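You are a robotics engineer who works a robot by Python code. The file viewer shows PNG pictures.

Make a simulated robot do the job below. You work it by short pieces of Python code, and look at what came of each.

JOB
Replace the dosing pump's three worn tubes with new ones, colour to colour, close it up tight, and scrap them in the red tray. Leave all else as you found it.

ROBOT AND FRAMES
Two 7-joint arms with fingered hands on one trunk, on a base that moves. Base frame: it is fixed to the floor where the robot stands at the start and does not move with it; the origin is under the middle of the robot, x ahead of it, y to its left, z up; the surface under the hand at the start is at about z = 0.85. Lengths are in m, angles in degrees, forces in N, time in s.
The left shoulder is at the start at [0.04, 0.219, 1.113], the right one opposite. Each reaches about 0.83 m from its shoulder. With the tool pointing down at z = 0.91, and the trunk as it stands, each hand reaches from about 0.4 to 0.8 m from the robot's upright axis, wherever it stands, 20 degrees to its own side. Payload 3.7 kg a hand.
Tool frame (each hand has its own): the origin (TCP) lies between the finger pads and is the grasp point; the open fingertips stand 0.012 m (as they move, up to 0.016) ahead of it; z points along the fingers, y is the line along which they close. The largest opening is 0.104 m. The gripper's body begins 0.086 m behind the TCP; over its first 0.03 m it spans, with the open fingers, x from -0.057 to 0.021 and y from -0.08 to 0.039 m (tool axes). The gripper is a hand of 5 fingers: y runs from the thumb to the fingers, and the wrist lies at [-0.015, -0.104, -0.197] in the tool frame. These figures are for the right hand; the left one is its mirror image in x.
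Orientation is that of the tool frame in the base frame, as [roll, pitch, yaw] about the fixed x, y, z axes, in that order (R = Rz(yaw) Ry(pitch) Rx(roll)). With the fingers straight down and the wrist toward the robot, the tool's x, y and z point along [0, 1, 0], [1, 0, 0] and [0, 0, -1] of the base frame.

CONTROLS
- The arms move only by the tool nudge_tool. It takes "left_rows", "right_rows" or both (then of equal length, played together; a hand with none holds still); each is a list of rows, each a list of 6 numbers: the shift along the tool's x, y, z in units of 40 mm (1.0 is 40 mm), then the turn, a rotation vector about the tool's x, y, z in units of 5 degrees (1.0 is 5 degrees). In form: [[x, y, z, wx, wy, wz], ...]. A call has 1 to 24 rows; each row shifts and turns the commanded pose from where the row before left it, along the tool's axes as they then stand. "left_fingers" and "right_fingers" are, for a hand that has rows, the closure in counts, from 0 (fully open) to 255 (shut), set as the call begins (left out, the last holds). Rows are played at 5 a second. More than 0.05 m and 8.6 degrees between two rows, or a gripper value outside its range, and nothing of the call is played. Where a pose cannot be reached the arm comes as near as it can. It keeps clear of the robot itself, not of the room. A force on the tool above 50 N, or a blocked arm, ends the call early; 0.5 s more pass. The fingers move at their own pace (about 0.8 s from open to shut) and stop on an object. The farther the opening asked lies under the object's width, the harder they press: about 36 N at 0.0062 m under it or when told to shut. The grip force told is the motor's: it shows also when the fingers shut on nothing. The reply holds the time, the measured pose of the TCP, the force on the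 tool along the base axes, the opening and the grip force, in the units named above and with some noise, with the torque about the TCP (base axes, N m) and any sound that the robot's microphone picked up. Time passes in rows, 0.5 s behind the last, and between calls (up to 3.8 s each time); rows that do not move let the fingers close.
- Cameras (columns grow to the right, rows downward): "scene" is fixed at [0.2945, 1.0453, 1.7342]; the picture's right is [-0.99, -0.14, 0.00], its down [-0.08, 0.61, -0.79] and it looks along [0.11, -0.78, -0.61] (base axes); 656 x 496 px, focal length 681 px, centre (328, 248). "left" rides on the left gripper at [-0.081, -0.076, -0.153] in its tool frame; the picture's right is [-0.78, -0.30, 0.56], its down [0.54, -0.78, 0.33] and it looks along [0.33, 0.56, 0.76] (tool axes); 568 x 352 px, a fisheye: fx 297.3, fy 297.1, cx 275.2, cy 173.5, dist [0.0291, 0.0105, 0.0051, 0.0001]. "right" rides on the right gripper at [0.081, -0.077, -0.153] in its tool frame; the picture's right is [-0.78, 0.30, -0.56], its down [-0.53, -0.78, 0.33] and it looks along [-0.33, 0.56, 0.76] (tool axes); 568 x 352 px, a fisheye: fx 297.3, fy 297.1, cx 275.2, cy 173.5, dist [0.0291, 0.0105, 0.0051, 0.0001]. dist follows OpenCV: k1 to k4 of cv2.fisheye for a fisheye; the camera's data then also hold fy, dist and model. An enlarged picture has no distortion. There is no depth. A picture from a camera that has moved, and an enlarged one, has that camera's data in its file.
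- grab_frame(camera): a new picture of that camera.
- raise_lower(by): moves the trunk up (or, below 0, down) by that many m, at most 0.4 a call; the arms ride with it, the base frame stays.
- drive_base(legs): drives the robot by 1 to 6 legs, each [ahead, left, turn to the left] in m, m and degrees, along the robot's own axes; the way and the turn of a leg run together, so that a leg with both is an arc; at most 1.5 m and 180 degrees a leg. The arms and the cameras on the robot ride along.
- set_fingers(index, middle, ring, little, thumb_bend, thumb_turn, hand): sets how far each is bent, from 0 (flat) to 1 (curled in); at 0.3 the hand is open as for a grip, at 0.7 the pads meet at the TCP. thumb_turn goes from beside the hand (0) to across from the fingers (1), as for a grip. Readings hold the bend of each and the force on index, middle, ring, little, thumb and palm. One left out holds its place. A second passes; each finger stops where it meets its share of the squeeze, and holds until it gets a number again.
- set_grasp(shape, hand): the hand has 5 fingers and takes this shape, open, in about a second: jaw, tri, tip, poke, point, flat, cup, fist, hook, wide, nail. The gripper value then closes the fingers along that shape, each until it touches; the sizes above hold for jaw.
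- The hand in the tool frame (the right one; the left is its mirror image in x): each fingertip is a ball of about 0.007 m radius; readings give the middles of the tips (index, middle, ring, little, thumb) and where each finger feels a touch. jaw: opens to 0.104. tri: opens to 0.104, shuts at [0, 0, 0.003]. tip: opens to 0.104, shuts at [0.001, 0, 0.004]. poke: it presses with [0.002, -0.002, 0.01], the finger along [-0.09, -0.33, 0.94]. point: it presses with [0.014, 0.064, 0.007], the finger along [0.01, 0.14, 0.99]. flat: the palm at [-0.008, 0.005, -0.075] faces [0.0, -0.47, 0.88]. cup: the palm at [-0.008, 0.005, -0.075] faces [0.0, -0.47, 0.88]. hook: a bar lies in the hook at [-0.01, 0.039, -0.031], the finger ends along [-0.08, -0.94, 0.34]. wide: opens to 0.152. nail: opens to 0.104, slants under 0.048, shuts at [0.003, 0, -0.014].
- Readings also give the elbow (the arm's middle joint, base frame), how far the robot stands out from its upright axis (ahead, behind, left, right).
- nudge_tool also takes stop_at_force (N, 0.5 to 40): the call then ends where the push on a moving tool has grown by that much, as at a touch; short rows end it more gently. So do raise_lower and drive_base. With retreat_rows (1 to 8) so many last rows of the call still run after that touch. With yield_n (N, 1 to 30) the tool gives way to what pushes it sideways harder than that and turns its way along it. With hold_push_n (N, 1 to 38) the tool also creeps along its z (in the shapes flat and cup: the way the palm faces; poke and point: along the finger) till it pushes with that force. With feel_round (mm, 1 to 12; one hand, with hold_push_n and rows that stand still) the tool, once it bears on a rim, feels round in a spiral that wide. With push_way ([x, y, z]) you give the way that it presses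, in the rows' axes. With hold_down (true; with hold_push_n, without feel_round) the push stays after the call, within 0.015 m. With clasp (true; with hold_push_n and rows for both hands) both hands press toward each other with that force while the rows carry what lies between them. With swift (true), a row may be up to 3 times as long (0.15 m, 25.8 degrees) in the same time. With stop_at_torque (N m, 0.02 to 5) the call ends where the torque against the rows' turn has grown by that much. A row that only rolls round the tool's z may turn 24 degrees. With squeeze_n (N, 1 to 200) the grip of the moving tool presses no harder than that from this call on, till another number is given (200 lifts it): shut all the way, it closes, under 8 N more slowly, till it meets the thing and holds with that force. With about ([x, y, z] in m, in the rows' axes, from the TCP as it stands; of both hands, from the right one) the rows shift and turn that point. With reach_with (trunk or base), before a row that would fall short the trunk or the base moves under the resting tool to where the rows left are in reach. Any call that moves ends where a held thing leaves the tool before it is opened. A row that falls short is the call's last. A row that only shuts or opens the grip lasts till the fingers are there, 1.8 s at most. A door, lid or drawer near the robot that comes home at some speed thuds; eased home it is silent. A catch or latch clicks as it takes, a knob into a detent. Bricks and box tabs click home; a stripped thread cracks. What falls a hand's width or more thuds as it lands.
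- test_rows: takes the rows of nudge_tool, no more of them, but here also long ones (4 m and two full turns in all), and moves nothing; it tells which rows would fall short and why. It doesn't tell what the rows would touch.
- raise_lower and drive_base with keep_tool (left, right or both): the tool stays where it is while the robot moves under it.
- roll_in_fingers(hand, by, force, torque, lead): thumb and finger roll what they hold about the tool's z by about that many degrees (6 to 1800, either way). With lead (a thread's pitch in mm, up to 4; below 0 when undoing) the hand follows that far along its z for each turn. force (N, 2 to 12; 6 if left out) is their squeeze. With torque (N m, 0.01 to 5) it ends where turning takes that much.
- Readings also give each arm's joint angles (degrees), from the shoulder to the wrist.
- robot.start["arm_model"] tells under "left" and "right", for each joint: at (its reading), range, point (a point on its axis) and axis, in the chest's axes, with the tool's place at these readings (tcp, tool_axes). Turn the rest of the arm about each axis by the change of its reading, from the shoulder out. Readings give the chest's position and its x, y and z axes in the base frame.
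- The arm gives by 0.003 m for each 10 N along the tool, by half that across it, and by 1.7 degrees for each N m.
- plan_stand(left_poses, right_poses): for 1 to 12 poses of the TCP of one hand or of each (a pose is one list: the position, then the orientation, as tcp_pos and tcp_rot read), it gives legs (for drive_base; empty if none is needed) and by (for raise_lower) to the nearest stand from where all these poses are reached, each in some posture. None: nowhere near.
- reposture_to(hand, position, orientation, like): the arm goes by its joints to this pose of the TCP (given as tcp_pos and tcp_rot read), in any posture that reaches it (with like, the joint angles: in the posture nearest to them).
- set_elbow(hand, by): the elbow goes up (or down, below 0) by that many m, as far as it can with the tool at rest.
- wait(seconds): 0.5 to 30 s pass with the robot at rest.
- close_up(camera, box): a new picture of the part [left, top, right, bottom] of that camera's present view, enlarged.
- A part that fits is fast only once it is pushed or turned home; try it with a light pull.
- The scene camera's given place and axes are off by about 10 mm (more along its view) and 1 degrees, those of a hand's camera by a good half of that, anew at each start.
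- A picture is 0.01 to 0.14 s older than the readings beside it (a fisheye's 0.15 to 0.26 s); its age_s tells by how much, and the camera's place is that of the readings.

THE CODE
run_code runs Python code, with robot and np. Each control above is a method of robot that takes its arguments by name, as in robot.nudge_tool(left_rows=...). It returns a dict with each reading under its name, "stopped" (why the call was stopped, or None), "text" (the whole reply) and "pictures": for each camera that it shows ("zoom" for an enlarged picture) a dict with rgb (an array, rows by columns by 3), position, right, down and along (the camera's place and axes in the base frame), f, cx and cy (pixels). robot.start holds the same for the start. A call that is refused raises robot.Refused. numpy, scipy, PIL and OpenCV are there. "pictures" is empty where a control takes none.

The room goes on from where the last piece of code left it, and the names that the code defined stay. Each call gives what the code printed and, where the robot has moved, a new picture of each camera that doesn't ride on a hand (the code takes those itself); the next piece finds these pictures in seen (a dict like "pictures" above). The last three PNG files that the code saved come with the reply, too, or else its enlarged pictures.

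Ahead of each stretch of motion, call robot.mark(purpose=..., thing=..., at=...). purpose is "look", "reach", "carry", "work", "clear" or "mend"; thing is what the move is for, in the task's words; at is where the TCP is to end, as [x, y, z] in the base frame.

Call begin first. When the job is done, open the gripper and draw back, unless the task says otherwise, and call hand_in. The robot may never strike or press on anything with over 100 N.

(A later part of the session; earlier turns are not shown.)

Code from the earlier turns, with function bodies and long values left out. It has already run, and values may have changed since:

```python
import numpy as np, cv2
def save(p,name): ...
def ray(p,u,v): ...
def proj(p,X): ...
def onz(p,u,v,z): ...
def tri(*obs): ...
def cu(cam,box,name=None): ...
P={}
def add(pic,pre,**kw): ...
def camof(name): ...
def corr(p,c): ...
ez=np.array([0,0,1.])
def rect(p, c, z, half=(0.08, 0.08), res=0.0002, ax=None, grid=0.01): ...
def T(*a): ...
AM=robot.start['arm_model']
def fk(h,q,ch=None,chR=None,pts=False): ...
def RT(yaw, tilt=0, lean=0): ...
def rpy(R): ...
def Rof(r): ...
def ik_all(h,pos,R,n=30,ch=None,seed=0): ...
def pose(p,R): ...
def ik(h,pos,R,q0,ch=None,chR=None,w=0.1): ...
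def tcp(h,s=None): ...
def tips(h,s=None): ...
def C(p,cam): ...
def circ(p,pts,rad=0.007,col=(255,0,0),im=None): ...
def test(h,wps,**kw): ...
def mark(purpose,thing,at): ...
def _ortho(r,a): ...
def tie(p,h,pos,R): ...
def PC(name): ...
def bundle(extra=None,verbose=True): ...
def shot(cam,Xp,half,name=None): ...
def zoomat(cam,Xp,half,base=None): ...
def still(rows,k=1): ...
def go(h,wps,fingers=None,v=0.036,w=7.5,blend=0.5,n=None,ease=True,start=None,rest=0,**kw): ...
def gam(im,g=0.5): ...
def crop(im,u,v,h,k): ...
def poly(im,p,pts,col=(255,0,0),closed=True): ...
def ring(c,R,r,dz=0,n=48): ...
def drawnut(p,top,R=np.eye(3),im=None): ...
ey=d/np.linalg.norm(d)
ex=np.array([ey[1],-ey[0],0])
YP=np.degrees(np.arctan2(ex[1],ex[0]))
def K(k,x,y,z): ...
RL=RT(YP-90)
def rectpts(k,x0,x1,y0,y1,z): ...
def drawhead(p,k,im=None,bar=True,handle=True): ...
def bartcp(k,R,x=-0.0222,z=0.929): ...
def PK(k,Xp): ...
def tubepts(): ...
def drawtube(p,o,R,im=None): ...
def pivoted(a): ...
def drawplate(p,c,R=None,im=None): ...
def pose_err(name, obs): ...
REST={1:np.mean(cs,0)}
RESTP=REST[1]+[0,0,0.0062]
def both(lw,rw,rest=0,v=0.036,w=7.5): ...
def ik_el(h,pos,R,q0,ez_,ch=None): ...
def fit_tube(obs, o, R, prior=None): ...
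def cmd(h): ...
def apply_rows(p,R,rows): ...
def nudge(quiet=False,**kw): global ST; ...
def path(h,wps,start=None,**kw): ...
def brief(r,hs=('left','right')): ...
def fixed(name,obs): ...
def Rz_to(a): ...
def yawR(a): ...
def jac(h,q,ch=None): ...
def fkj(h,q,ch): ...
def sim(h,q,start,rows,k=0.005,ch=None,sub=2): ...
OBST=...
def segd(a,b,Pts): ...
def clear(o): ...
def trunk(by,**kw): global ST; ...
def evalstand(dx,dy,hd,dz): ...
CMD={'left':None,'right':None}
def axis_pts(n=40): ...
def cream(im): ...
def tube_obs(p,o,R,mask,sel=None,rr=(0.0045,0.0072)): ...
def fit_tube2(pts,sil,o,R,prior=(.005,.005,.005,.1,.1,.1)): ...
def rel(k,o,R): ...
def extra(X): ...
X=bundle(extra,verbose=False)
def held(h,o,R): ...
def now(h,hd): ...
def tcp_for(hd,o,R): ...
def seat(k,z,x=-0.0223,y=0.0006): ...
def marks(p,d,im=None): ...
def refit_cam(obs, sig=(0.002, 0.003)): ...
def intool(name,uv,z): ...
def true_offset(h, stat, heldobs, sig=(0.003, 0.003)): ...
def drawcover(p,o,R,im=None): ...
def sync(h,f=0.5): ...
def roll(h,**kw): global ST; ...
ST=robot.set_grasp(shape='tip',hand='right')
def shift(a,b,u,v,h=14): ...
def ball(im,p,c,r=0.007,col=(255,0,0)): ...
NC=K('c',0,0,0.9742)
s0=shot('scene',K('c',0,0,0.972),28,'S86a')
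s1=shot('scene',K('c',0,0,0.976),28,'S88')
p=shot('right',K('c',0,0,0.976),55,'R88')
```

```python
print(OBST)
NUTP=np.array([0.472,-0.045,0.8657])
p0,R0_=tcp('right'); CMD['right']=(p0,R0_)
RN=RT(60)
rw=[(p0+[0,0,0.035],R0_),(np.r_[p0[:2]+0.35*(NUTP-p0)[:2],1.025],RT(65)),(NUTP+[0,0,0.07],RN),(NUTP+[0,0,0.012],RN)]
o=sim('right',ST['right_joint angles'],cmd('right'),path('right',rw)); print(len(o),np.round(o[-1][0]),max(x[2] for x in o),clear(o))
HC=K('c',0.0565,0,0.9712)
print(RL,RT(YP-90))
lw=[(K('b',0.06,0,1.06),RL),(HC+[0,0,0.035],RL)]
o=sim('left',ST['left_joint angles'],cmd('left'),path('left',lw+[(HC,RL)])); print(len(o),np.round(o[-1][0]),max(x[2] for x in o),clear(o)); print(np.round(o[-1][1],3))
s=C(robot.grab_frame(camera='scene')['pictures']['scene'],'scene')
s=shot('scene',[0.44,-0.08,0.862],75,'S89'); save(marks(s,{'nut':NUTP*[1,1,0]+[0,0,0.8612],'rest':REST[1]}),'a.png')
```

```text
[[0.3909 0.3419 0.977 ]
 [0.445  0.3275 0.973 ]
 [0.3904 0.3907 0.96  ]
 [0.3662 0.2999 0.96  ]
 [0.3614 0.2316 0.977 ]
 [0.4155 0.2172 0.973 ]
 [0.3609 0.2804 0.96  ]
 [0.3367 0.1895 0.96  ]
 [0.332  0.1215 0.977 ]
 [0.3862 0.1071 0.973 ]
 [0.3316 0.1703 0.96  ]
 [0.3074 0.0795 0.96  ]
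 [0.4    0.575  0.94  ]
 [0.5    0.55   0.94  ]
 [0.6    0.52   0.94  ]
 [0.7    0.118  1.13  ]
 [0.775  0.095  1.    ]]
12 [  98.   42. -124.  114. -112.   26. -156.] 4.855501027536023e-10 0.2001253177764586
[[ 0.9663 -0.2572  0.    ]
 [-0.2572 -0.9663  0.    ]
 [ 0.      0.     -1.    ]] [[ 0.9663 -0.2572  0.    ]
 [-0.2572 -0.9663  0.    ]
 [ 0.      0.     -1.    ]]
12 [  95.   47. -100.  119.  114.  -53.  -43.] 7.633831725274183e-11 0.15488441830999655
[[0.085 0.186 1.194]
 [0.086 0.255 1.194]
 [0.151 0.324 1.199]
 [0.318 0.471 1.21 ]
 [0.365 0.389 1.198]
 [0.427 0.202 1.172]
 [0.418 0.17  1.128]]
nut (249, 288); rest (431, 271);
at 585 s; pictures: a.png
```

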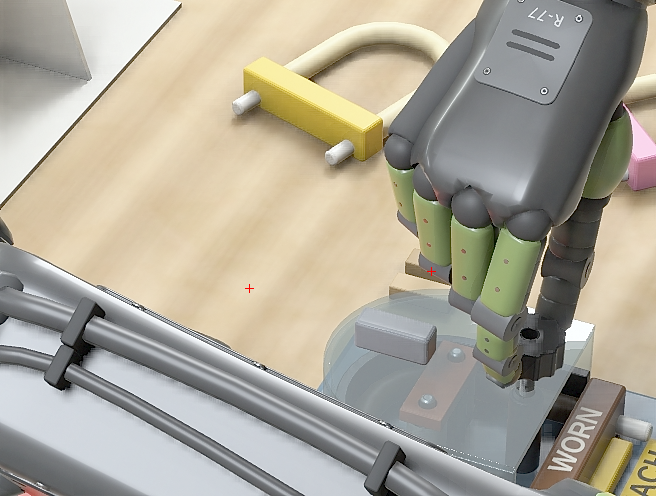

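```python
print(np.round(AM['right']['range']))
def seq(h,steps,q=None,st=None,show=True):
    q=np.array(ST[h+'_joint angles']) if q is None else q; st=cmd(h) if st is None else st; rg=np.array(AM[h]['range'])
    for name,wps in steps:
        o=sim(h,q,st,path(h,wps,start=st)); q=o[-1][0]; st=wps[-1]
        mg=min(np.min(np.minimum(x[0]-rg[:,0],rg[:,1]-x[0])) for x in o)
        if show: print('%-10s n=%2d q'%(name,len(o)),np.round(q),'err %.1f margin %.0f clear %.3f'%(1000*max(x[2] for x in o),mg,clear(o)),'elbow',np.round(o[-1][1][3],2))
    return q,st
up=lambda p,z: np.r_[p[:2],z]
RPL=RT(YP+90); RBR=RT(YP+90,-20)
PC_=K('c',0.0364,0.0003,0.9503); BC=K('c',-0.0229,0.0006,0.933)
YB=np.array([0.463,-0.172,0.877]); RY=RT(-33,-20)
TR=K('a',0.171,-0.222,0.881)
for hn,hr in ((35,75),(35,62)):
    RN=RT(hn); RR=RT(hr)
    steps=[('nut park',[(p0+[0,0,0.035],R0_),(np.r_[p0[:2]+0.35*(NUTP-p0)[:2],1.025],RT(58)),(NUTP+[0,0,0.07],RN),(NUTP,RN)]),
     ('plate',[(up(NUTP,0.93),RN),(up(PC_,1.0),RPL),(PC_,RPL)]),
     ('rest',[(up(PC_,0.99),RPL),(up(RESTP,0.97),RR),(RESTP,RR)]),
     ('bar',[(up(RESTP,0.97),RR),(up(BC,1.0),RBR),(BC,RBR)]),
     ('tray',[(up(BC,1.0),RBR),(up(TR,1.0),RT(YP+90,-10)),(TR,RT(YP+90,-10))]),
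     ('yellow',[(up(TR,0.96),RT(YP+90,-10)),(up(YB,0.94),RY),(YB,RY)]),
     ('seat',[(up(YB,0.97),RY),(up(BC,1.0),RBR),(BC,RBR)]),
     ('rest',[(up(BC,1.0),RBR),(up(RESTP,0.97),RR),(RESTP,RR)]),
     ('plate',[(up(RESTP,0.97),RR),(up(PC_,1.0),RPL),(PC_,RPL)]),
     ('nut',[(up(PC_,1.0),RPL),(up(NUTP,0.95),RN),(NUTP,RN)]),
     ('stud',[(up(NUTP,0.97),RN),(up(NC,1.02),RT(45)),(NC,RT(45))])]
    seq('right',steps); print()
```

```text
[[ -66.  170.]
 [ -23.  147.]
 [-147.  147.]
 [   2.  144.]
 [-164.  164.]
 [-115.  115.]
 [-172.  172.]]
nut park   n=12 q [  93.   41. -121.  121. -142.   45. -109.] err 0.0 margin 14 clear 0.196 elbow [ 0.34 -0.38  1.2 ]
plate      n=11 q [ 105.   18. -114.  124. -115.   36. -135.] err 0.0 margin 16 clear 0.164 elbow [ 0.38 -0.27  1.26]
rest       n=11 q [ 110.   43. -141.  128. -116.   16. -160.] err 18.5 margin 0 clear 0.177 elbow [ 0.32 -0.39  1.26]
bar        n=13 q [ 108.   -3. -117.  136. -144.   64. -101.] err 6.1 margin 0 clear 0.145 elbow [ 0.39 -0.15  1.28]
tray       n=13 q [ 102.   16. -127.  103. -119.   22. -149.] err 0.0 margin 7 clear 0.129 elbow [ 0.39 -0.25  1.25]
yellow     n=21 q [ 102.   27. -130.  119. -118.   91.  -57.] err 0.0 margin 17 clear 0.139 elbow [ 0.37 -0.31  1.24]
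seat       n=21 q [ 107.   -5. -116.  138. -145.   67.  -99.] err 5.2 margin 0 clear 0.153 elbow [ 0.39 -0.14  1.28]
rest       n=13 q [ 107.   47. -138.  131. -121.   20. -159.] err 10.7 margin 1 clear 0.165 elbow [ 0.31 -0.41  1.24]
plate      n=11 q [ 110.   16. -119.  127. -122.   32. -124.] err 0.0 margin 0 clear 0.160 elbow [ 0.38 -0.25  1.29]
nut        n=12 q [  96.   42. -126.  126. -148.   45. -103.] err 0.0 margin 11 clear 0.173 elbow [ 0.33 -0.38  1.2 ]
stud       n=13 q [ 109.    6. -108.  138. -129.   66.  -80.] err 0.0 margin 5 clear 0.183 elbow [ 0.39 -0.2   1.29]

nut park   n=12 q [  93.   41. -121.  121. -142.   45. -109.] err 0.0 margin 14 clear 0.196 elbow [ 0.34 -0.38  1.2 ]
plate      n=11 q [ 105.   18. -114.  124. -115.   36. -135.] err 0.0 margin 16 clear 0.164 elbow [ 0.38 -0.27  1.26]
rest       n=11 q [  96.   52. -125.  133. -132.   33. -142.] err 0.0 margin 7 clear 0.177 elbow [ 0.29 -0.42  1.2 ]
bar        n=13 q [ 101.    0. -113.  136. -144.   69. -108.] err 0.0 margin 1 clear 0.146 elbow [ 0.4  -0.17  1.24]
tray       n=13 q [  94.   20. -117.  104. -118.   30. -158.] err 0.0 margin 6 clear 0.128 elbow [ 0.39 -0.28  1.21]
yellow     n=21 q [  93.   32. -120.  119. -124.  100.  -61.] err 0.0 margin 11 clear 0.138 elbow [ 0.36 -0.34  1.2 ]
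seat       n=21 q [ 105.   -4. -115.  139. -145.   69. -100.] err 11.3 margin 0 clear 0.155 elbow [ 0.39 -0.14  1.27]
rest       n=13 q [  99.   52. -131.  136. -140.   32. -134.] err 24.9 margin 1 clear 0.167 elbow [ 0.29 -0.42  1.21]
plate      n=11 q [ 107.   17. -116.  128. -122.   36. -126.] err 0.0 margin 3 clear 0.160 elbow [ 0.38 -0.26  1.27]
nut        n=12 q [  93.   44. -123.  127. -148.   47. -105.] err 0.0 margin 10 clear 0.173 elbow [ 0.33 -0.39  1.19]
stud       n=13 q [ 106.    6. -106.  139. -129.   70.  -81.] err 0.0 margin 3 clear 0.185 elbow [ 0.39 -0.2   1.28]
at 585 s; pictures: none, as the robot has not moved
```

```python
def seq(h,steps,q=None,st=None,show=True,d=(0,0,0)):
    q=np.array(ST[h+'_joint angles']) if q is None else q; st=cmd(h) if st is None else st; rg=np.array(AM[h]['range'])
    ch=np.array(ST['chest position'])+d; st=(st[0]+d,st[1])
    for name,wps in steps:
        o=sim(h,q,st,path(h,wps,start=st),ch=ch); q=o[-1][0]; st=wps[-1]
        mg=min(np.min(np.minimum(x[0]-rg[:,0],rg[:,1]-x[0])) for x in o)
        if show: print('%-10s n=%2d q'%(name,len(o)),np.round(q),'err %.1f margin %.0f clear %.3f'%(1000*max(x[2] for x in o),mg,clear(o)),'elbow',np.round(o[-1][1][3],2))
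    return q,st
RN=RT(35); RR=RT(68)
def stepsC(RN,RR): return [('nut park',[(p0+[0,0,0.035],R0_),(np.r_[p0[:2]+0.35*(NUTP-p0)[:2],1.025],RT(58)),(NUTP+[0,0,0.07],RN),(NUTP,RN)]),
     ('plate',[(up(NUTP,0.93),RN),(up(PC_,1.0),RPL),(PC_,RPL)]),
     ('rest',[(up(PC_,0.99),RPL),(up(RESTP,0.97),RR),(RESTP,RR)]),
     ('bar',[(up(RESTP,0.97),RR),(up(BC,1.0),RBR),(BC,RBR)]),
     ('tray',[(up(BC,1.0),RBR),(up(TR,1.0),RT(YP+90,-10)),(TR,RT(YP+90,-10))]),
     ('yellow',[(up(TR,0.96),RT(YP+90,-10)),(up(YB,0.94),RY),(YB,RY)]),
     ('seat',[(up(YB,0.97),RY),(up(BC,1.0),RBR),(BC,RBR)]),
     ('rest',[(up(BC,1.0),RBR),(up(RESTP,0.97),RR),(RESTP,RR)]),
     ('plate',[(up(RESTP,0.97),RR),(up(PC_,1.0),RPL),(PC_,RPL)]),
     ('nut',[(up(PC_,1.0),RPL),(up(NUTP,0.95),RN),(NUTP,RN)]),
     ('stud',[(up(NUTP,0.97),RN),(up(NC,1.02),RT(45)),(NC,RT(45))])]
for d in [(-0.05,0,0),(-0.05,-0.05,0),(0,-0.07,0),(-0.04,-0.1,0)]:
    print(d); seq('right',stepsC(RN,RR),d=np.array(d)); seq('left',[('cover c',lw+[(HC,RL)])],d=np.array(d))
```

```text
(-0.05, 0, 0)
nut park   n=13 q [  94.   37. -121.  110. -134.   38. -117.] err 0.0 margin 16 clear 0.196 elbow [ 0.3  -0.36  1.2 ]
plate      n=11 q [ 105.   19. -115.  114. -103.   32. -151.] err 0.0 margin 18 clear 0.164 elbow [ 0.33 -0.27  1.27]
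rest       n=11 q [ 108.   42. -138.  120. -110.   17. -161.] err 124.2 margin 0 clear 0.177 elbow [ 0.27 -0.38  1.26]
bar        n=13 q [ 107.    4. -118.  130. -143.   56. -111.] err 133.1 margin 2 clear 0.146 elbow [ 0.34 -0.19  1.27]
tray       n=13 q [ 109.    6. -141.   92.  -86.    6. -171.] err 258.7 margin 0 clear 0.130 elbow [ 0.34 -0.2   1.28]
yellow     n=21 q [  94.   30. -119.  109. -123.   95.  -70.] err 392.9 margin 0 clear 0.162 elbow [ 0.32 -0.33  1.2 ]
seat       n=21 q [  98.    7. -112.  133. -143.   65. -118.] err 0.0 margin 6 clear 0.155 elbow [ 0.35 -0.2   1.23]
rest       n=13 q [ 100.   49. -128.  124. -113.   25. -164.] err 0.0 margin 1 clear 0.167 elbow [ 0.25 -0.41  1.22]
plate      n=11 q [ 111.   17. -121.  119. -109.   27. -141.] err 0.0 margin 0 clear 0.161 elbow [ 0.33 -0.26  1.29]
nut        n=12 q [  96.   40. -125.  116. -140.   39. -110.] err 0.0 margin 21 clear 0.174 elbow [ 0.29 -0.37  1.21]
stud       n=13 q [ 109.   11. -110.  131. -127.   59.  -89.] err 0.0 margin 12 clear 0.185 elbow [ 0.33 -0.23  1.29]
cover c    n=12 q [ 94.  43. -99. 107. 119. -57. -51.] err 0.0 margin 19 clear 0.155 elbow [0.28 0.45 1.21]
(-0.05, -0.05, 0)
nut park   n=13 q [  94.   29. -120.  107. -135.   41. -111.] err 0.0 margin 17 clear 0.196 elbow [ 0.32 -0.37  1.2 ]
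plate      n=11 q [ 104.   10. -113.  108. -102.   33. -148.] err 0.0 margin 21 clear 0.165 elbow [ 0.34 -0.27  1.26]
rest       n=11 q [  96.   39. -121.  119. -115.   28. -156.] err 0.0 margin 10 clear 0.177 elbow [ 0.29 -0.42  1.21]
bar        n=13 q [ 101.   -2. -112.  122. -138.   60. -117.] err 0.0 margin 10 clear 0.146 elbow [ 0.35 -0.2   1.25]
tray       n=13 q [ 102.    4. -129.   86.  -92.   17. -170.] err 574.0 margin 0 clear 0.129 elbow [ 0.35 -0.24  1.25]
yellow     n=21 q [ 110.    8. -141.  105. -103.   76.  -58.] err 20.4 margin 0 clear 0.139 elbow [ 0.34 -0.27  1.29]
seat       n=21 q [ 115.  -10. -119.  124. -140.   52. -100.] err 0.0 margin 7 clear 0.154 elbow [ 0.32 -0.16  1.31]
rest       n=13 q [ 107.   33. -137.  123. -133.   19. -131.] err 0.0 margin 3 clear 0.166 elbow [ 0.3  -0.39  1.26]
plate      n=11 q [ 138.  -19. -146.  112.  -68.  -14. -150.] err 0.0 margin 1 clear 0.160 elbow [ 0.25 -0.12  1.4 ]
nut        n=12 q [ 107.   21. -139.  114.   32.  -33.   97.] err 930.2 margin 0 clear 0.173 elbow [ 0.33 -0.34  1.27]
stud       n=13 q [ 125.   -6. -119.  123.   56.  -43.  105.] err 0.0 margin 6 clear 0.184 elbow [ 0.3  -0.19  1.37]
cover c    n=10 q [ 93.  50. -99. 108. 121. -60. -57.] err 0.0 margin 20 clear 0.155 elbow [0.25 0.44 1.2 ]
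(0, -0.07, 0)
nut park   n=13 q [  93.   27. -119.  116. -142.   49. -101.] err 0.0 margin 16 clear 0.196 elbow [ 0.38 -0.38  1.2 ]
plate      n=11 q [ 104.    5. -111.  114. -113.   37. -132.] err 0.0 margin 23 clear 0.164 elbow [ 0.39 -0.26  1.26]
rest       n=11 q [  94.   37. -121.  128. -132.   34. -137.] err 0.0 margin 12 clear 0.177 elbow [ 0.35 -0.43  1.2 ]
bar        n=13 q [ 103.  -12. -111.  123. -138.   65. -108.] err 0.0 margin 10 clear 0.146 elbow [ 0.39 -0.17  1.26]
tray       n=13 q [  93.    8. -116.   95. -116.   32. -154.] err 0.0 margin 11 clear 0.129 elbow [ 0.4  -0.28  1.2 ]
yellow     n=21 q [  95.   18. -120.  113. -115.   99.  -55.] err 0.0 margin 13 clear 0.138 elbow [ 0.39 -0.33  1.21]
seat       n=21 q [ 102.  -13. -110.  125. -138.   69. -106.] err 0.0 margin 10 clear 0.154 elbow [ 0.38 -0.16  1.25]
rest       n=13 q [  91.   39. -119.  131. -136.   38. -136.] err 0.0 margin 6 clear 0.166 elbow [ 0.34 -0.44  1.19]
plate      n=11 q [ 100.    7. -108.  118. -118.   43. -129.] err 0.0 margin 8 clear 0.160 elbow [ 0.4  -0.27  1.24]
nut        n=12 q [  88.   31. -116.  122. -146.   55. -101.] err 0.0 margin 17 clear 0.173 elbow [ 0.37 -0.4   1.17]
stud       n=13 q [ 102.   -5. -102.  126. -126.   73.  -85.] err 0.0 margin 13 clear 0.184 elbow [ 0.39 -0.21  1.25]
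cover c    n=10 q [ 94.  59. -99. 120. 118. -59. -54.] err 0.0 margin 20 clear 0.155 elbow [0.27 0.45 1.2 ]
(-0.04, -0.1, 0)
nut park   n=14 q [  94.   20. -119.  105. -135.   45. -105.] err 0.0 margin 17 clear 0.196 elbow [ 0.35 -0.38  1.2 ]
plate      n=11 q [ 103.    1. -111.  102. -102.   34. -144.] err 0.0 margin 24 clear 0.165 elbow [ 0.36 -0.27  1.26]
rest       n=11 q [  95.   30. -119.  118. -123.   32. -143.] err 0.0 margin 23 clear 0.177 elbow [ 0.33 -0.43  1.21]
bar        n=13 q [ 103.  -12. -111.  113. -134.   58. -115.] err 0.0 margin 11 clear 0.146 elbow [ 0.35 -0.2   1.26]
tray       n=13 q [  96.   -0. -121.   81.  -98.   25. -167.] err 28.0 margin 0 clear 0.129 elbow [ 0.36 -0.26  1.22]
yellow     n=21 q [ 104.    6. -131.  101. -104.   86.  -57.] err 0.0 margin 2 clear 0.139 elbow [ 0.36 -0.3   1.26]
seat       n=21 q [ 110.  -16. -114.  116. -134.   56. -106.] err 0.0 margin 7 clear 0.154 elbow [ 0.33 -0.18  1.29]
rest       n=13 q [  99.   29. -125.  122. -132.   29. -131.] err 0.0 margin 8 clear 0.166 elbow [ 0.33 -0.42  1.22]
plate      n=11 q [ 109.   -1. -116.  106. -107.   29. -134.] err 0.0 margin 18 clear 0.160 elbow [ 0.35 -0.26  1.29]
nut        n=12 q [  96.   21. -124.  112. -141.   46.  -96.] err 0.0 margin 22 clear 0.173 elbow [ 0.35 -0.38  1.22]
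stud       n=13 q [ 111.   -8. -108.  115. -121.   58.  -86.] err 0.0 margin 15 clear 0.184 elbow [ 0.34 -0.22  1.3 ]
cover c    n= 9 q [ 93.  59. -99. 110. 123. -64. -63.] err 0.0 margin 20 clear 0.155 elbow [0.23 0.42 1.2 ]
at 585 s; pictures: none, as the robot has not moved
```

```python
RN=RT(35); RR=RT(62); RTR=RT(YP+90-6,-12)
VIA=np.array([0.40,0.03,1.0])
steps=[('nut park',[(p0+[0,0,0.035],R0_),(np.r_[p0[:2]+0.35*(NUTP-p0)[:2],1.025],RT(58)),(NUTP+[0,0,0.07],RN),(NUTP,RN)]),
     ('plate',[(up(NUTP,0.93),RN),(up(PC_,1.0),RPL),(PC_,RPL)]),
     ('rest',[(up(PC_,0.99),RPL),(up(RESTP,0.97),RR),(RESTP,RR)]),
     ('bar',[(up(RESTP,0.95),RR),(VIA,RT(68,-3)),(up(BC,1.0),RBR),(BC,RBR)]),
     ('tray',[(up(BC,1.0),RBR),(up(TR,1.0),RTR),(TR,RTR)]),
     ('yellow',[(up(TR,0.96),RTR),(up(YB,0.94),RY),(YB,RY)]),
     ('seat',[(up(YB,0.97),RY),(VIA,RT(45,-20)),(up(BC,1.0),RBR),(BC,RBR)]),
     ('rest',[(up(BC,1.0),RBR),(VIA,RT(68,-3)),(up(RESTP,0.95),RR),(RESTP,RR)]),
     ('plate',[(up(RESTP,0.97),RR),(up(PC_,1.0),RPL),(PC_,RPL)]),
     ('nut',[(up(PC_,1.0),RPL),(up(NUTP,0.95),RN),(NUTP,RN)]),
     ('stud',[(up(NUTP,0.97),RN),(up(NC,1.02),RT(45)),(NC,RT(45))])]
seq('right',steps,d=np.zeros(3))
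save(rect(PC('S_rest'),REST[1],0.872,half=(0.05,0.05),res=0.0002),'a.png')
```

```text
nut park   n=12 q [  93.   41. -121.  121. -142.   45. -109.] err 0.0 margin 14 clear 0.196 elbow [ 0.34 -0.38  1.2 ]
plate      n=11 q [ 105.   18. -114.  124. -115.   36. -135.] err 0.0 margin 16 clear 0.164 elbow [ 0.38 -0.27  1.26]
rest       n=11 q [  96.   52. -125.  133. -132.   33. -142.] err 0.0 margin 7 clear 0.177 elbow [ 0.29 -0.42  1.2 ]
bar        n=13 q [ 102.   -1. -114.  136. -144.   68. -107.] err 0.0 margin 6 clear 0.146 elbow [ 0.4  -0.16  1.25]
tray       n=13 q [  95.   19. -118.  106. -129.   35. -142.] err 0.0 margin 6 clear 0.118 elbow [ 0.39 -0.27  1.21]
yellow     n=20 q [  94.   32. -121.  119. -123.   99.  -61.] err 0.0 margin 13 clear 0.129 elbow [ 0.36 -0.34  1.2 ]
seat       n=21 q [ 100.   -1. -113.  139. -145.   73. -106.] err 0.0 margin 2 clear 0.155 elbow [ 0.4  -0.16  1.24]
rest       n=13 q [  90.   56. -120.  136. -135.   37. -144.] err 0.0 margin 3 clear 0.167 elbow [ 0.28 -0.44  1.18]
plate      n=11 q [  98.   21. -107.  128. -120.   45. -134.] err 0.0 margin 3 clear 0.160 elbow [ 0.39 -0.28  1.23]
nut        n=12 q [  85.   47. -113.  127. -146.   51. -113.] err 0.0 margin 10 clear 0.173 elbow [ 0.31 -0.4   1.16]
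stud       n=13 q [  98.    9. -101.  139. -130.   77.  -87.] err 0.0 margin 3 clear 0.185 elbow [ 0.4  -0.21  1.24]
at 585 s; pictures: a.png
```

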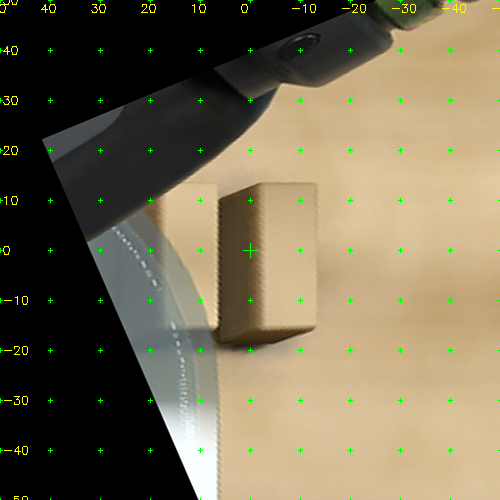

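```python
RN=RT(35); RR=RT(58)
mark('carry','bleach cover nut to the board',NUTP)
ST=robot.set_grasp(shape='tri',hand='left')
rw=[(p0+[0,0,0.037],R0_),(np.r_[p0[:2]+0.4*(NUTP-p0)[:2],1.025],RT(56)),(NUTP+[0,0,0.075],RN),(NUTP+[0,0,0.008],RN)]
lw=[(K('b',0.06,0.02,1.06),RL),(HC+[0,0,0.04],RL)]
lr=path('left',lw,n=14); rr=path('right',rw,n=14)
r=nudge(left_rows=still(lr,2),right_rows=still(rr,2),left_fingers=165,right_fingers=255,squeeze_n=7)
p=shot('right',NUTP,70,'R90'); save(drawnut(p,up(NUTP,0.8612+0.018)),'a.png')
p=shot('left',K('c',0.04,0,0.96),90,'L90'); save(drawhead(p,'c'),'b.png')
print(NUTP)
```

```text
left_mean force: [-0.08, 0.06, -0.23]
   right_mean force: [-0.46, -0.47, 2.64]
   right_touch: [[0.001, 0.0145, 0.0039], -, -, -, [-0.0001, -0.0141, 0.0027]]
t=589.5 left [0.3897, 0.1063, 1.0116] [-179.8, 0.0, -15.1] F [0.6, 0.8, -0.3] M [0.01, -0.01, -0.01] open 0.0362 grip 0.0 ff [0.0, 0.0, 0.0, 0.0, 0.1, 0.0] q [ 102.   46. -101.  119.  121.  -55.  -43.] el [0.313, 0.4701, 1.2372] chest z 1.19
t=589.5 right [0.4725, -0.0464, 0.8743] [179.5, 0.0, 125.4] F [-0.6, -0.7, 2.9] M [0.0, 0.01, -0.03] open 0.0239 grip 6.8 ff [6.3, 0.0, 0.0, 0.0, 6.9, 0.0] q [  95.   40. -122.  121. -142.   44. -109.] el [0.3373, -0.3784, 1.2051] chest z 1.19
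   meas-cmd mm [ 3.  -0.8  0.4] deg [ 0.2 -0.1 -0.2]
   meas-cmd mm [ 0.5 -1.4  0.6] deg [ 0.3 -0.4  0.4]
[ 0.472  -0.045   0.8657]
at 590 s; pictures: scene, a.png, b.png
```

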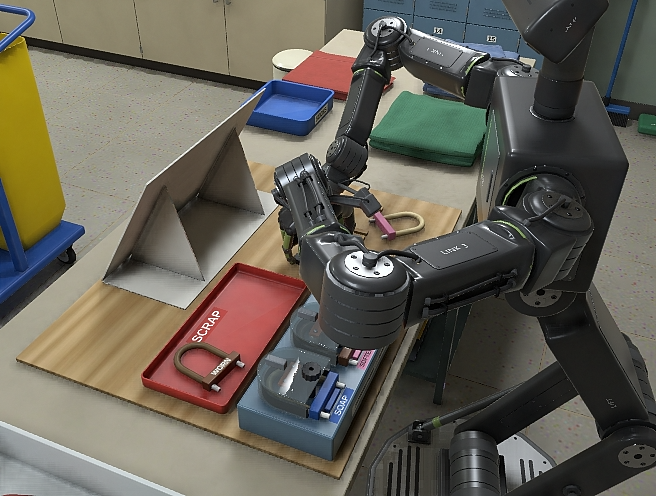

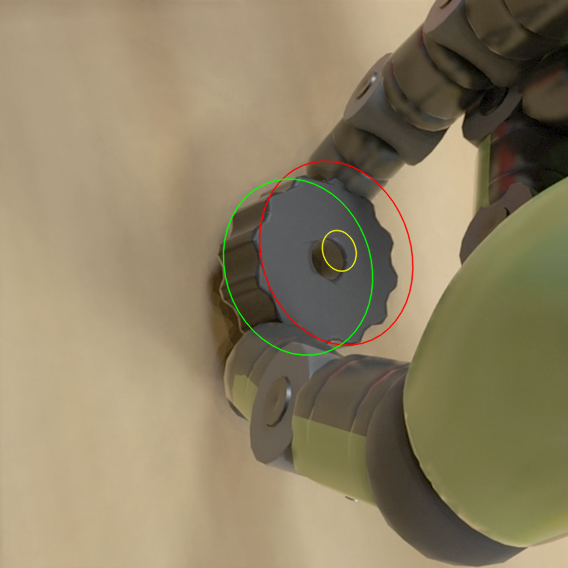

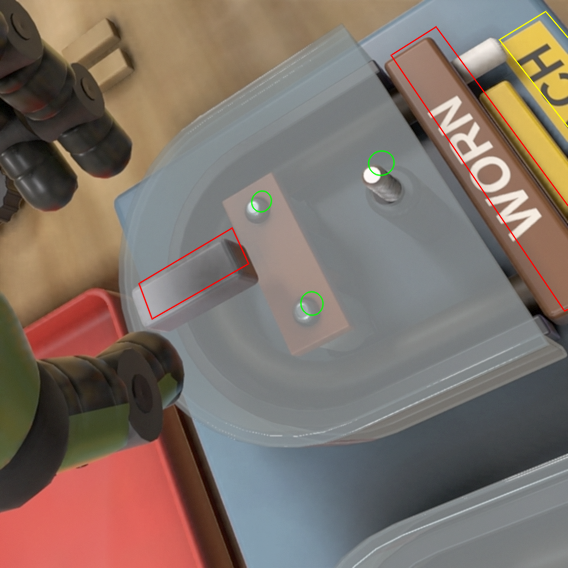

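```python
NUTP=np.array([0.4722,-0.0458,0.8765])
xl=true_offset('left',[('L90',K('c',0,0,0.9729),372,175),('L90',X['c_pinR'],258,206),('L90',X['c_pinL'],306,310),('L90',X['c_bFR'],388,60),('L90',X['c_bNR'],432,37)],[],sig=(0.002,0.002))
pl,Rl=tcp('left'); print(PK('c',pl+xl[:3]),PK('c',cmd('left')[0]))
```

```text
true-read (pump axes, mm) [-2.8 -0.9  1.3] deg [-0.03  0.01  0.12] rms 0.91
[  56.8   -0.9 1012.9] [  56.5    0.  1011.2]
at 590 s; pictures: none, as the robot has not moved
```

```python
CMD['left']=(cmd('left')[0]+ey*(-0.0007)+ez*0.0008,RL)
mark('reach','bleach cover handle',HC)
pr=cmd('right')[0]
rr=[[0]*6]*2+path('right',[(up(pr,0.93),RN)],n=5)
lr=path('left',[(HC,RL)],n=5)+[[0]*6]*2
r=nudge(left_rows=still(lr,1),right_rows=still(rr,1),right_fingers=122)
tp=tips('left')
p=shot('left',K('c',0.045,0,0.965),80,'L91'); save(circ(p,[tp[0],tp[1],tp[4]],col=(0,255,255),im=drawhead(p,'c')),'b.png')
p=shot('right',NUTP,70,'R91'); save(drawnut(p,up(NUTP,0.8612+0.018)),'a.png')
```

```text
left_touch: [[-0.0131, 0.0255, 0.0128], [0.0128, 0.0228, 0.0125], -, -, [-0.0042, -0.029, 0.0122]]
t=591.9 left [0.3874, 0.107, 0.9692] [-179.8, 0.0, -15.1] F [0.4, -0.6, 2.1] M [0.01, 0.0, -0.05] open 0.0369 grip 0.1 ff [0.7, 0.4, 0.0, 0.0, 0.4, 0.0] q [  97.   46. -103.  119.  115.  -52.  -44.] el [0.316, 0.471, 1.2142] chest z 1.19
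t=591.9 right [0.4704, -0.0453, 0.93] [179.6, -0.1, 125.4] F [-0.3, 0.5, -0.6] M [0.01, -0.03, 0.0] open 0.0544 grip 0.1 ff [0.0, 0.0, 0.1, 0.1, 0.1, 0.1] q [ 104.   42. -120.  125. -130.   46. -113.] el [0.3282, -0.3833, 1.2386] chest z 1.19
   meas-cmd mm [ 0.7 -0.1 -2. ] deg [ 0.2 -0.1 -0.2]
   meas-cmd mm [-1.6 -0.3  0. ] deg [ 0.3 -0.3  0.4]
at 592 s; pictures: scene, b.png, a.png
```

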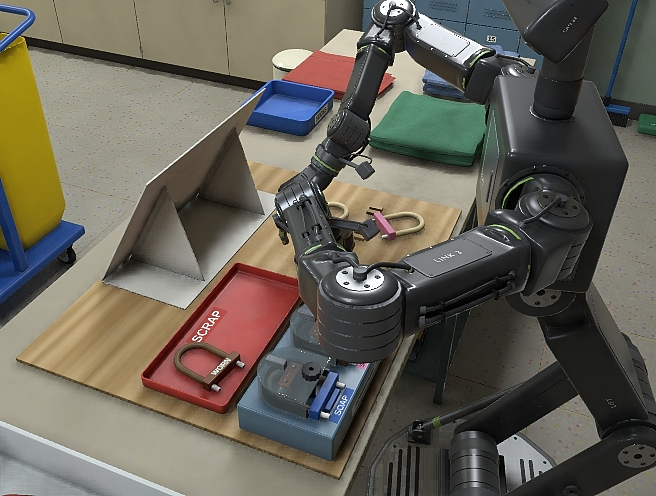

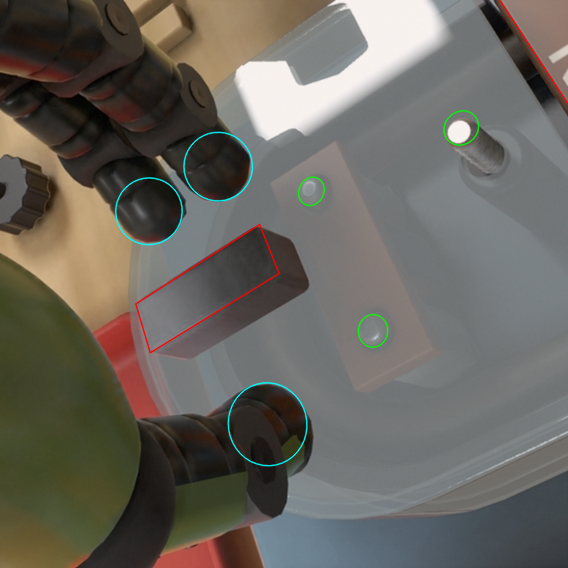

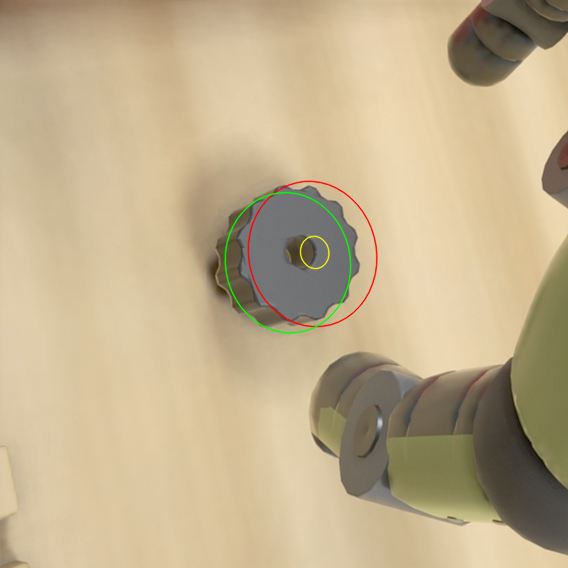

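```python
CMD['left']=(cmd('left')[0]-ez*0.0015,RL)
lr=still(path('left',[(HC,RL)],n=1,ease=False),5)
r=nudge(left_rows=lr,left_fingers=255,squeeze_n=14)
tp=tips('left')
p=shot('left',K('c',0.045,0,0.965),80,'L92'); save(circ(p,[tp[0],tp[1],tp[4]],col=(0,255,255),im=drawhead(p,'c')),'b.png')
LHOLD=np.array([0.46,0.47,1.03])
lw=[(HC+[0,0,0.066],RL),(K('b',0.075,0.03,1.05),RL),(LHOLD,RL)]
rw=[(up(NUTP,0.97),RT(45)),(up(PC_,1.0),RPL)]
q,st=seq('left',[('away',lw)],d=np.zeros(3))
o=sim('left',ST['left_joint angles'],cmd('left'),path('left',lw)); print(np.round(o[-1][1],3))
sc=C(seen['scene'],'scene'); print(np.round(proj(sc,o[-1][1])),proj(sc,[K('c',0,0,.95),K('b',0,0,.95),TR]))
```

```text
left_mean force: [-0.29, -0.38, -0.01]
   left_touch: [[-0.0085, 0.0054, 0.0041], [0.0086, 0.0057, 0.0043], -, -, [-0.0003, -0.0058, 0.0028]]
t=593.6 left [0.3873, 0.1057, 0.9713] [-179.8, 0.0, -15.1] F [0.3, -1.4, 0.0] M [-0.01, 0.02, -0.01] open 0.0083 grip 14.2 ff [6.0, 5.6, 0.0, 0.0, 10.5, 0.1] q [  97.   46. -103.  119.  115.  -52.  -44.] el [0.316, 0.471, 1.2142] chest z 1.19
   meas-cmd mm [ 0.6 -1.4  0.1] deg [ 0.2 -0.1 -0.2]
away       n=15 q [  96.   71.  -92.   71.  127. -103.  -99.] err 0.0 margin 12 clear 0.168 elbow [0.21 0.55 1.2 ]
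[[0.087 0.184 1.191]
 [0.087 0.253 1.191]
 [0.118 0.343 1.195]
 [0.21  0.545 1.205]
 [0.303 0.565 1.213]
 [0.502 0.565 1.229]
 [0.493 0.533 1.185]]
[[541. 206.]
 [547. 234.]
 [531. 272.]
 [461. 382.]
 [367. 381.]
 [171. 348.]
 [193. 357.]] [[364.467  289.2476]
 [340.439  331.5504]
 [275.4315 295.3914]]
at 594 s; pictures: scene, b.png
```

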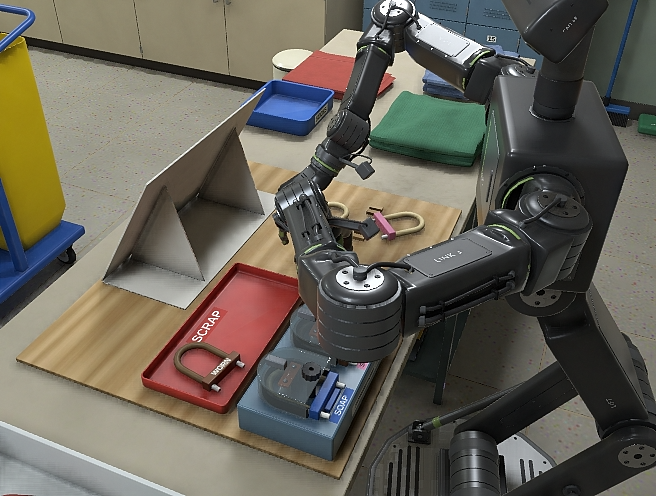

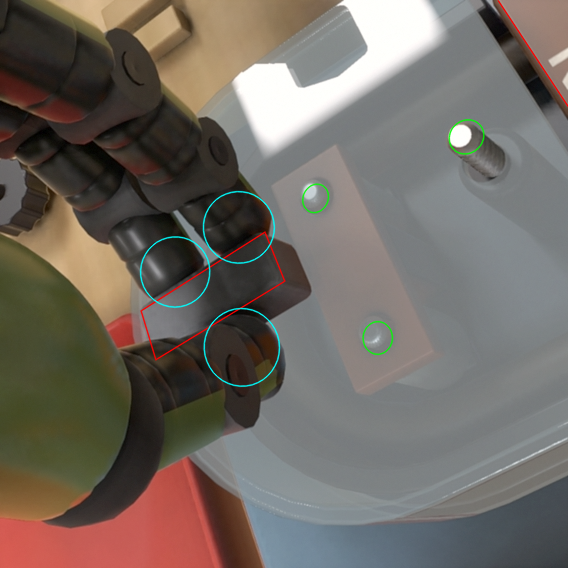

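```python
HCc=cmd('left')[0].copy()
mark('carry','bleach cover off',LHOLD)
lr=path('left',[(HC+[0,0,0.022],RL)],n=3,ease=False); lr=[[a*k for a in w] for w,k in zip(lr,(0.45,0.95,1.6))]
lr+=path('left',[(HC+[0,0,0.08],RL),(K('b',0.075,0.03,1.055),RL),(LHOLD,RL)],start=(HC+[0,0,0.022],RL),blend=0.35)
rw=[(up(NUTP,0.975)+[-0.01,0.01,0],RT(45)),(up(PC_,1.005),RPL),(up(PC_,0.988),RPL)]
rr=path('right',rw,n=11); rr=[[0]*6]*(len(lr)-len(rr))+rr
print(len(lr))
r=nudge(left_rows=still(lr,2),right_rows=still(rr,2),right_fingers=118)
tp=tips('right')
p=shot('right',K('c',0.02,0,0.945),90,'R93'); save(circ(p,[tp[0],tp[4]],col=(0,255,255),im=drawplate(p,K('c',0.0364,0,0.9496),im=drawhead(p,'c',handle=False))),'a.png')
s=shot('scene',K('c',0.02,0,0.955),45,'S93'); save(circ(s,[tp[0],tp[4]],col=(0,255,255),im=drawplate(s,K('c',0.0364,0,0.9496),im=drawhead(s,'c',handle=False))),'b.png')
```

```text
18
   left_mean force: [-0.13, 0.14, -0.87]
   left_touch: [[-0.0092, 0.0063, 0.0043], [0.0086, 0.0047, 0.0049], -, -, [-0.0003, -0.0074, 0.0031]]
   right_mean force: [0.08, -0.06, -0.14]
t=598.5 left [0.4584, 0.4693, 1.0307] [-179.8, -0.1, -15.1] F [0.1, -0.6, -0.4] M [0.01, -0.01, -0.02] open 0.0075 grip 13.6 ff [6.4, 6.5, 0.1, 0.0, 12.9, 0.0] q [ 100.   71.  -96.   72.  128. -102.  -99.] el [0.21, 0.5467, 1.2071] chest z 1.1912
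t=598.5 right [0.3666, 0.1127, 0.9882] [180.0, 0.1, 165.2] F [0.2, -0.1, 0.3] M [-0.02, 0.03, -0.01] open 0.0561 grip 0.1 ff [0.0, 0.0, 0.0, 0.1, 0.0, 0.0] q [ 113.   18. -113.  123. -105.   33. -139.] el [0.3712, -0.2615, 1.3057] chest z 1.1912
   meas-cmd mm [-1.6 -0.7  0.7] deg [ 0.2 -0.1 -0.2]
   meas-cmd mm [-0.8  0.2  0.2] deg [-0.  -0.1  0.1]
at 598 s; pictures: scene, a.png, b.png
```

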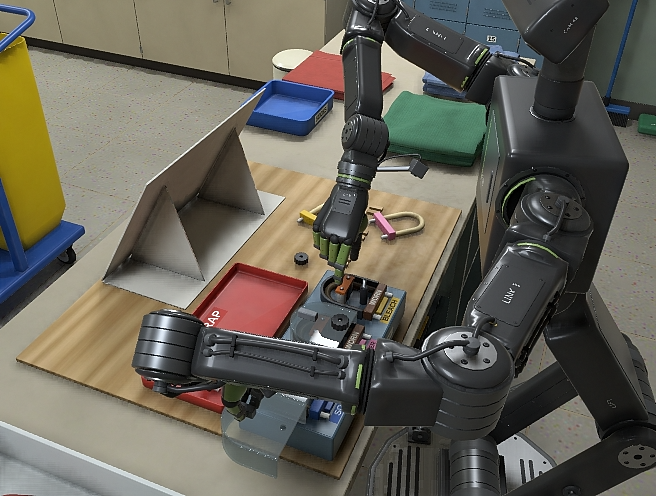

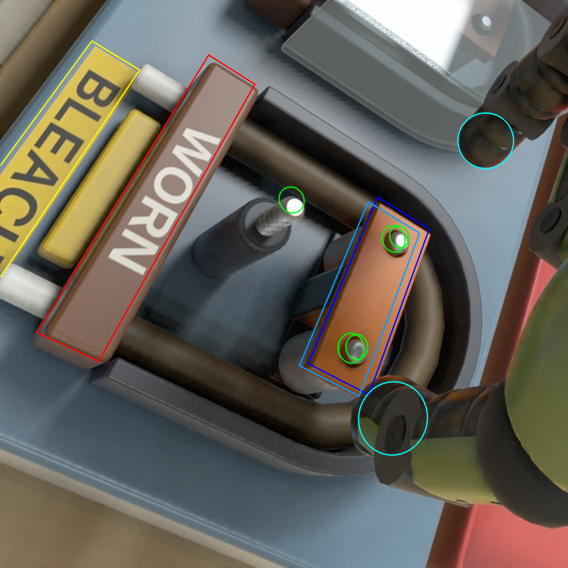

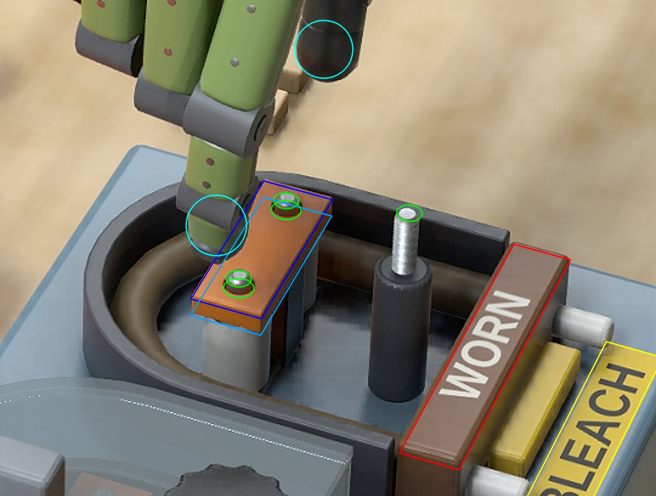

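```python
tp=tips('right')
x=true_offset('right',[('R93',K('c',0,0,0.9729),293,205),('R93',X['c_pinL'],399,240),('R93',X['c_pinR'],356,349),('R93',X['c_bFL'],256,88),('R93',X['c_bNL'],211,63)],[(PC('S93'),tp[4],326,50),(PC('S93'),tp[0],216,226)],sig=(0.002,0.002))
pt=tcp('right')[0]+x[:3]; print(PK('c',pt),PK('c',cmd('right')[0]))
CMD['right']=(0.5*(pt+cmd('right')[0])+0.3*(pt-cmd('right')[0]),RPL)
PC_=K('c',0.0364,0.0,0.9503)
mark('reach','bleach rotor plate',PC_)
r=go('right',[(PC_,RPL)],n=6,rest=2)
tp=tips('right')
p=shot('right',K('c',0.03,0,0.947),70,'R94'); save(circ(p,[tp[0],tp[4]],col=(0,255,255),im=drawplate(p,K('c',0.0364,0,0.9496),im=drawhead(p,'c',handle=False))),'a.png')
s=shot('scene',K('c',0.03,0,0.95),35,'S94'); save(circ(s,[tp[0],tp[4]],col=(0,255,255),im=drawplate(s,K('c',0.0364,0,0.9496),im=drawhead(s,'c',handle=False))),'b.png')
```

```text
true-read (pump axes, mm) [-1.1  0.4  0.2] deg [-0.02  0.03  0.01] rms 0.77
[ 34.6   0.7 988.4] [ 36.4   0.3 988. ]
   right_mean force: [0.43, -0.08, -0.18]
t=600.1 right [0.3678, 0.1129, 0.9519] [180.0, 0.0, 165.2] F [0.5, -0.3, 0.5] M [0.0, 0.01, 0.02] open 0.0561 grip 0.0 ff [0.1, 0.0, 0.1, 0.0, 0.0, 0.0] q [ 107.   17. -115.  122. -115.   33. -135.] el [0.3865, -0.2565, 1.2732] chest z 1.1912
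   meas-cmd mm [0.5 0.6 1.6] deg [ 0.  -0.   0.1]
at 600 s; pictures: scene, a.png, b.png
```

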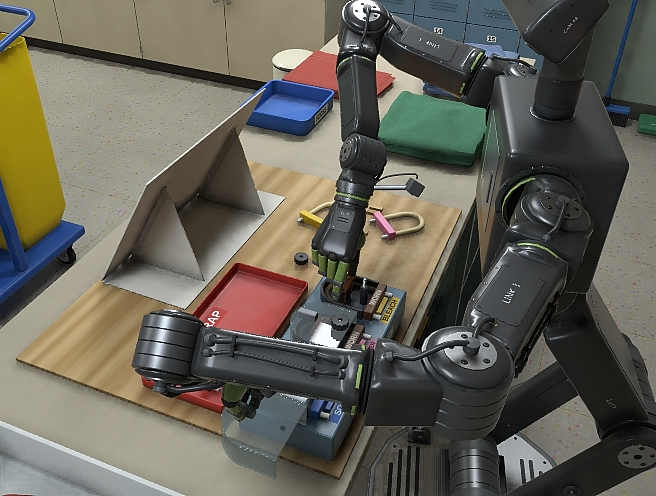

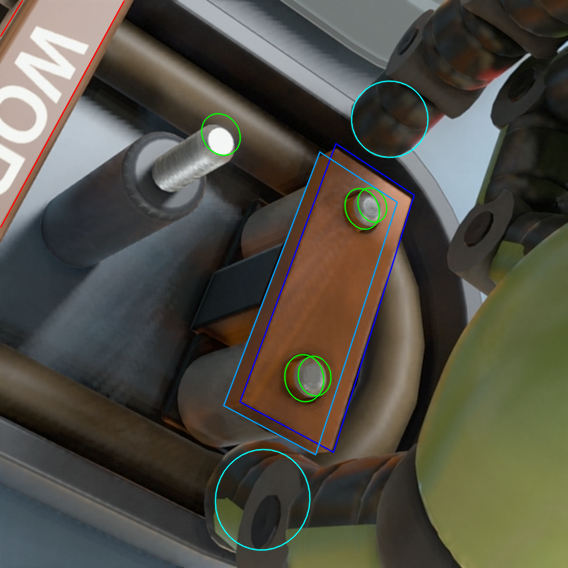

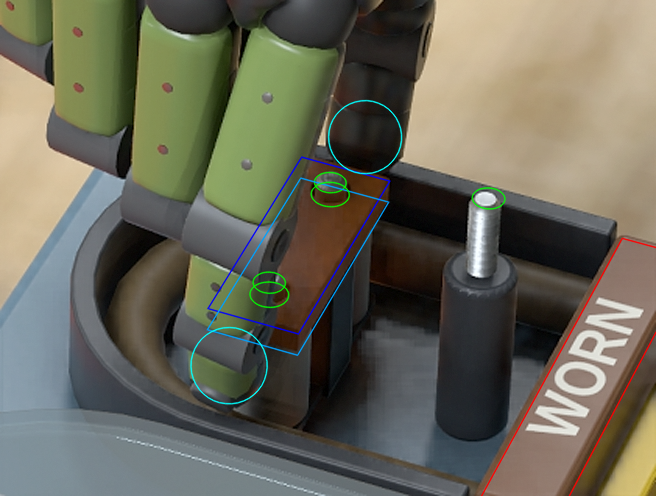

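```python
sync('right',0.35); CMD['right']=(cmd('right')[0],RPL)
r=nudge(right_rows=still(path('right',[(PC_,RPL)],n=1,ease=False),5),right_fingers=255,squeeze_n=8)
tp=tips('right')
p=shot('right',K('c',0.03,0,0.947),70,'R95'); save(circ(p,[tp[0],tp[4]],col=(0,255,255),im=drawplate(p,K('c',0.0364,0,0.9496),im=drawhead(p,'c',handle=False))),'a.png')
```

```text
right_mean force: [-0.03, -0.07, 0.04]
   right_touch: [[-0.0005, 0.0227, 0.0035], -, -, -, [0.0004, -0.0246, 0.0033]]
t=602.2 right [0.368, 0.1111, 0.9489] [180.0, 0.1, 165.2] F [-1.0, 0.4, -0.2] M [-0.02, 0.02, 0.01] open 0.0434 grip 8.3 ff [7.8, 0.0, 0.1, 0.0, 7.8, 0.0] q [ 107.   17. -115.  122. -115.   34. -135.] el [0.3833, -0.2609, 1.2743] chest z 1.1912
   meas-cmd mm [ 0.7 -1.2 -1.4] deg [-0.  -0.1  0.1]
at 602 s; pictures: scene, a.png
```

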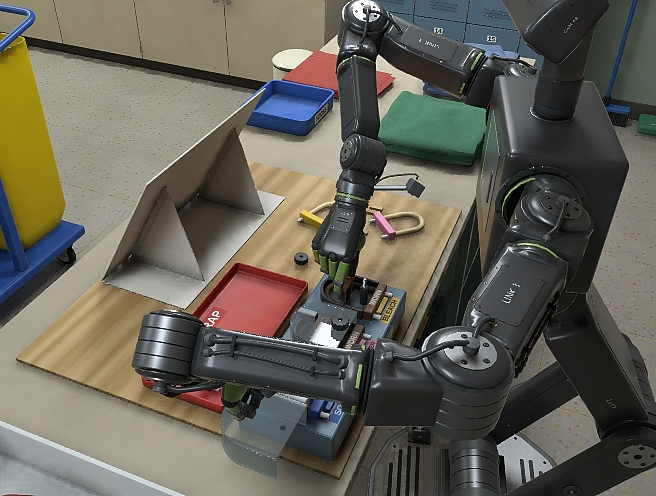

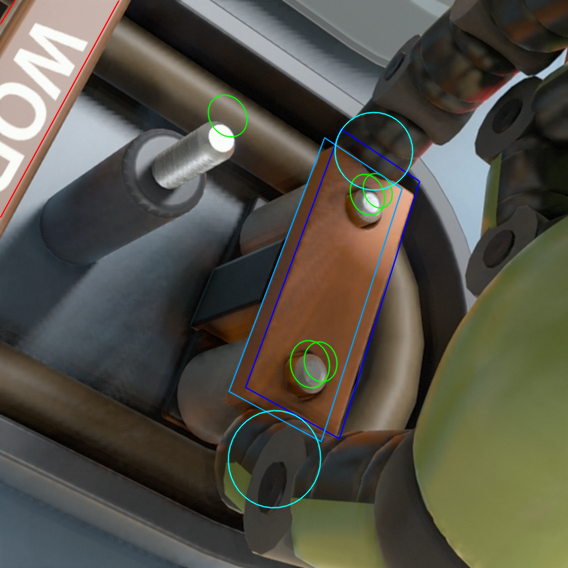

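```python
PCc=cmd('right')[0].copy(); P['R95ref']=P['R95']
RESTP=np.array([0.3883,-0.0566,0.8779])+ey*0.001
mark('carry','bleach rotor plate to its rest',RESTP)
rr=path('right',[(PC_+[0,0,0.014],RPL)],n=3,ease=False); rr=[[a*k for a in w] for w,k in zip(rr,(0.5,0.9,1.6))]
rr+=path('right',[(up(PC_,0.99),RPL),(up(RESTP,0.965)+[0.005,0.01,0],RR),(RESTP+[0,0,0.012],RR)],start=(PC_+[0,0,0.014],RPL),blend=0.4)
o=sim('right',ST['right_joint angles'],cmd('right'),rr); print(np.round(o[-1][0]),max(x[2] for x in o))
r=nudge(right_rows=still(rr,2))
def drawrest(p,im=None,c=None):
    im=gam(p['rgb'],0.8) if im is None else im; c=REST[1] if c is None else c
    for y0,y1 in ((-0.015,-0.0045),(0.0045,0.015)): poly(im,p,[c+ex*a+ey*b for a,b in ((-0.0145,y0),(0.0145,y0),(0.0145,y1),(-0.0145,y1))],(255,0,0))
    return im
p=shot('right',RESTP,70,'R96'); save(drawrest(p),'a.png')
s=shot('scene',RESTP,35,'S96'); save(drawrest(s),'b.png')
s=shot('scene',K('c',0.02,0,0.94),45,'S96c'); save(drawhead(s,'c',handle=False),'c.png')
```

```text
[  99.   50. -125.  133. -134.   35. -134.] 2.961400214276379e-10
   right_mean force: [0.07, 0.47, 0.03]
   right_touch: [[-0.0005, 0.0223, 0.0039], -, -, -, [0.0003, -0.0247, 0.0035]]
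t=605.5 right [0.3908, -0.0557, 0.8883] [179.8, 0.2, 148.0] F [-0.7, -0.8, 0.7] M [0.02, 0.04, 0.0] open 0.0434 grip 8.2 ff [7.8, 0.0, 0.0, 0.0, 7.7, 0.1] q [  99.   50. -126.  133. -136.   34. -133.] el [0.3038, -0.4145, 1.2188] chest z 1.1934
   meas-cmd mm [ 2.2 -0.1 -1.6] deg [ 0.1 -0.3  0. ]
at 606 s; pictures: scene, a.png, b.png, c.png
```

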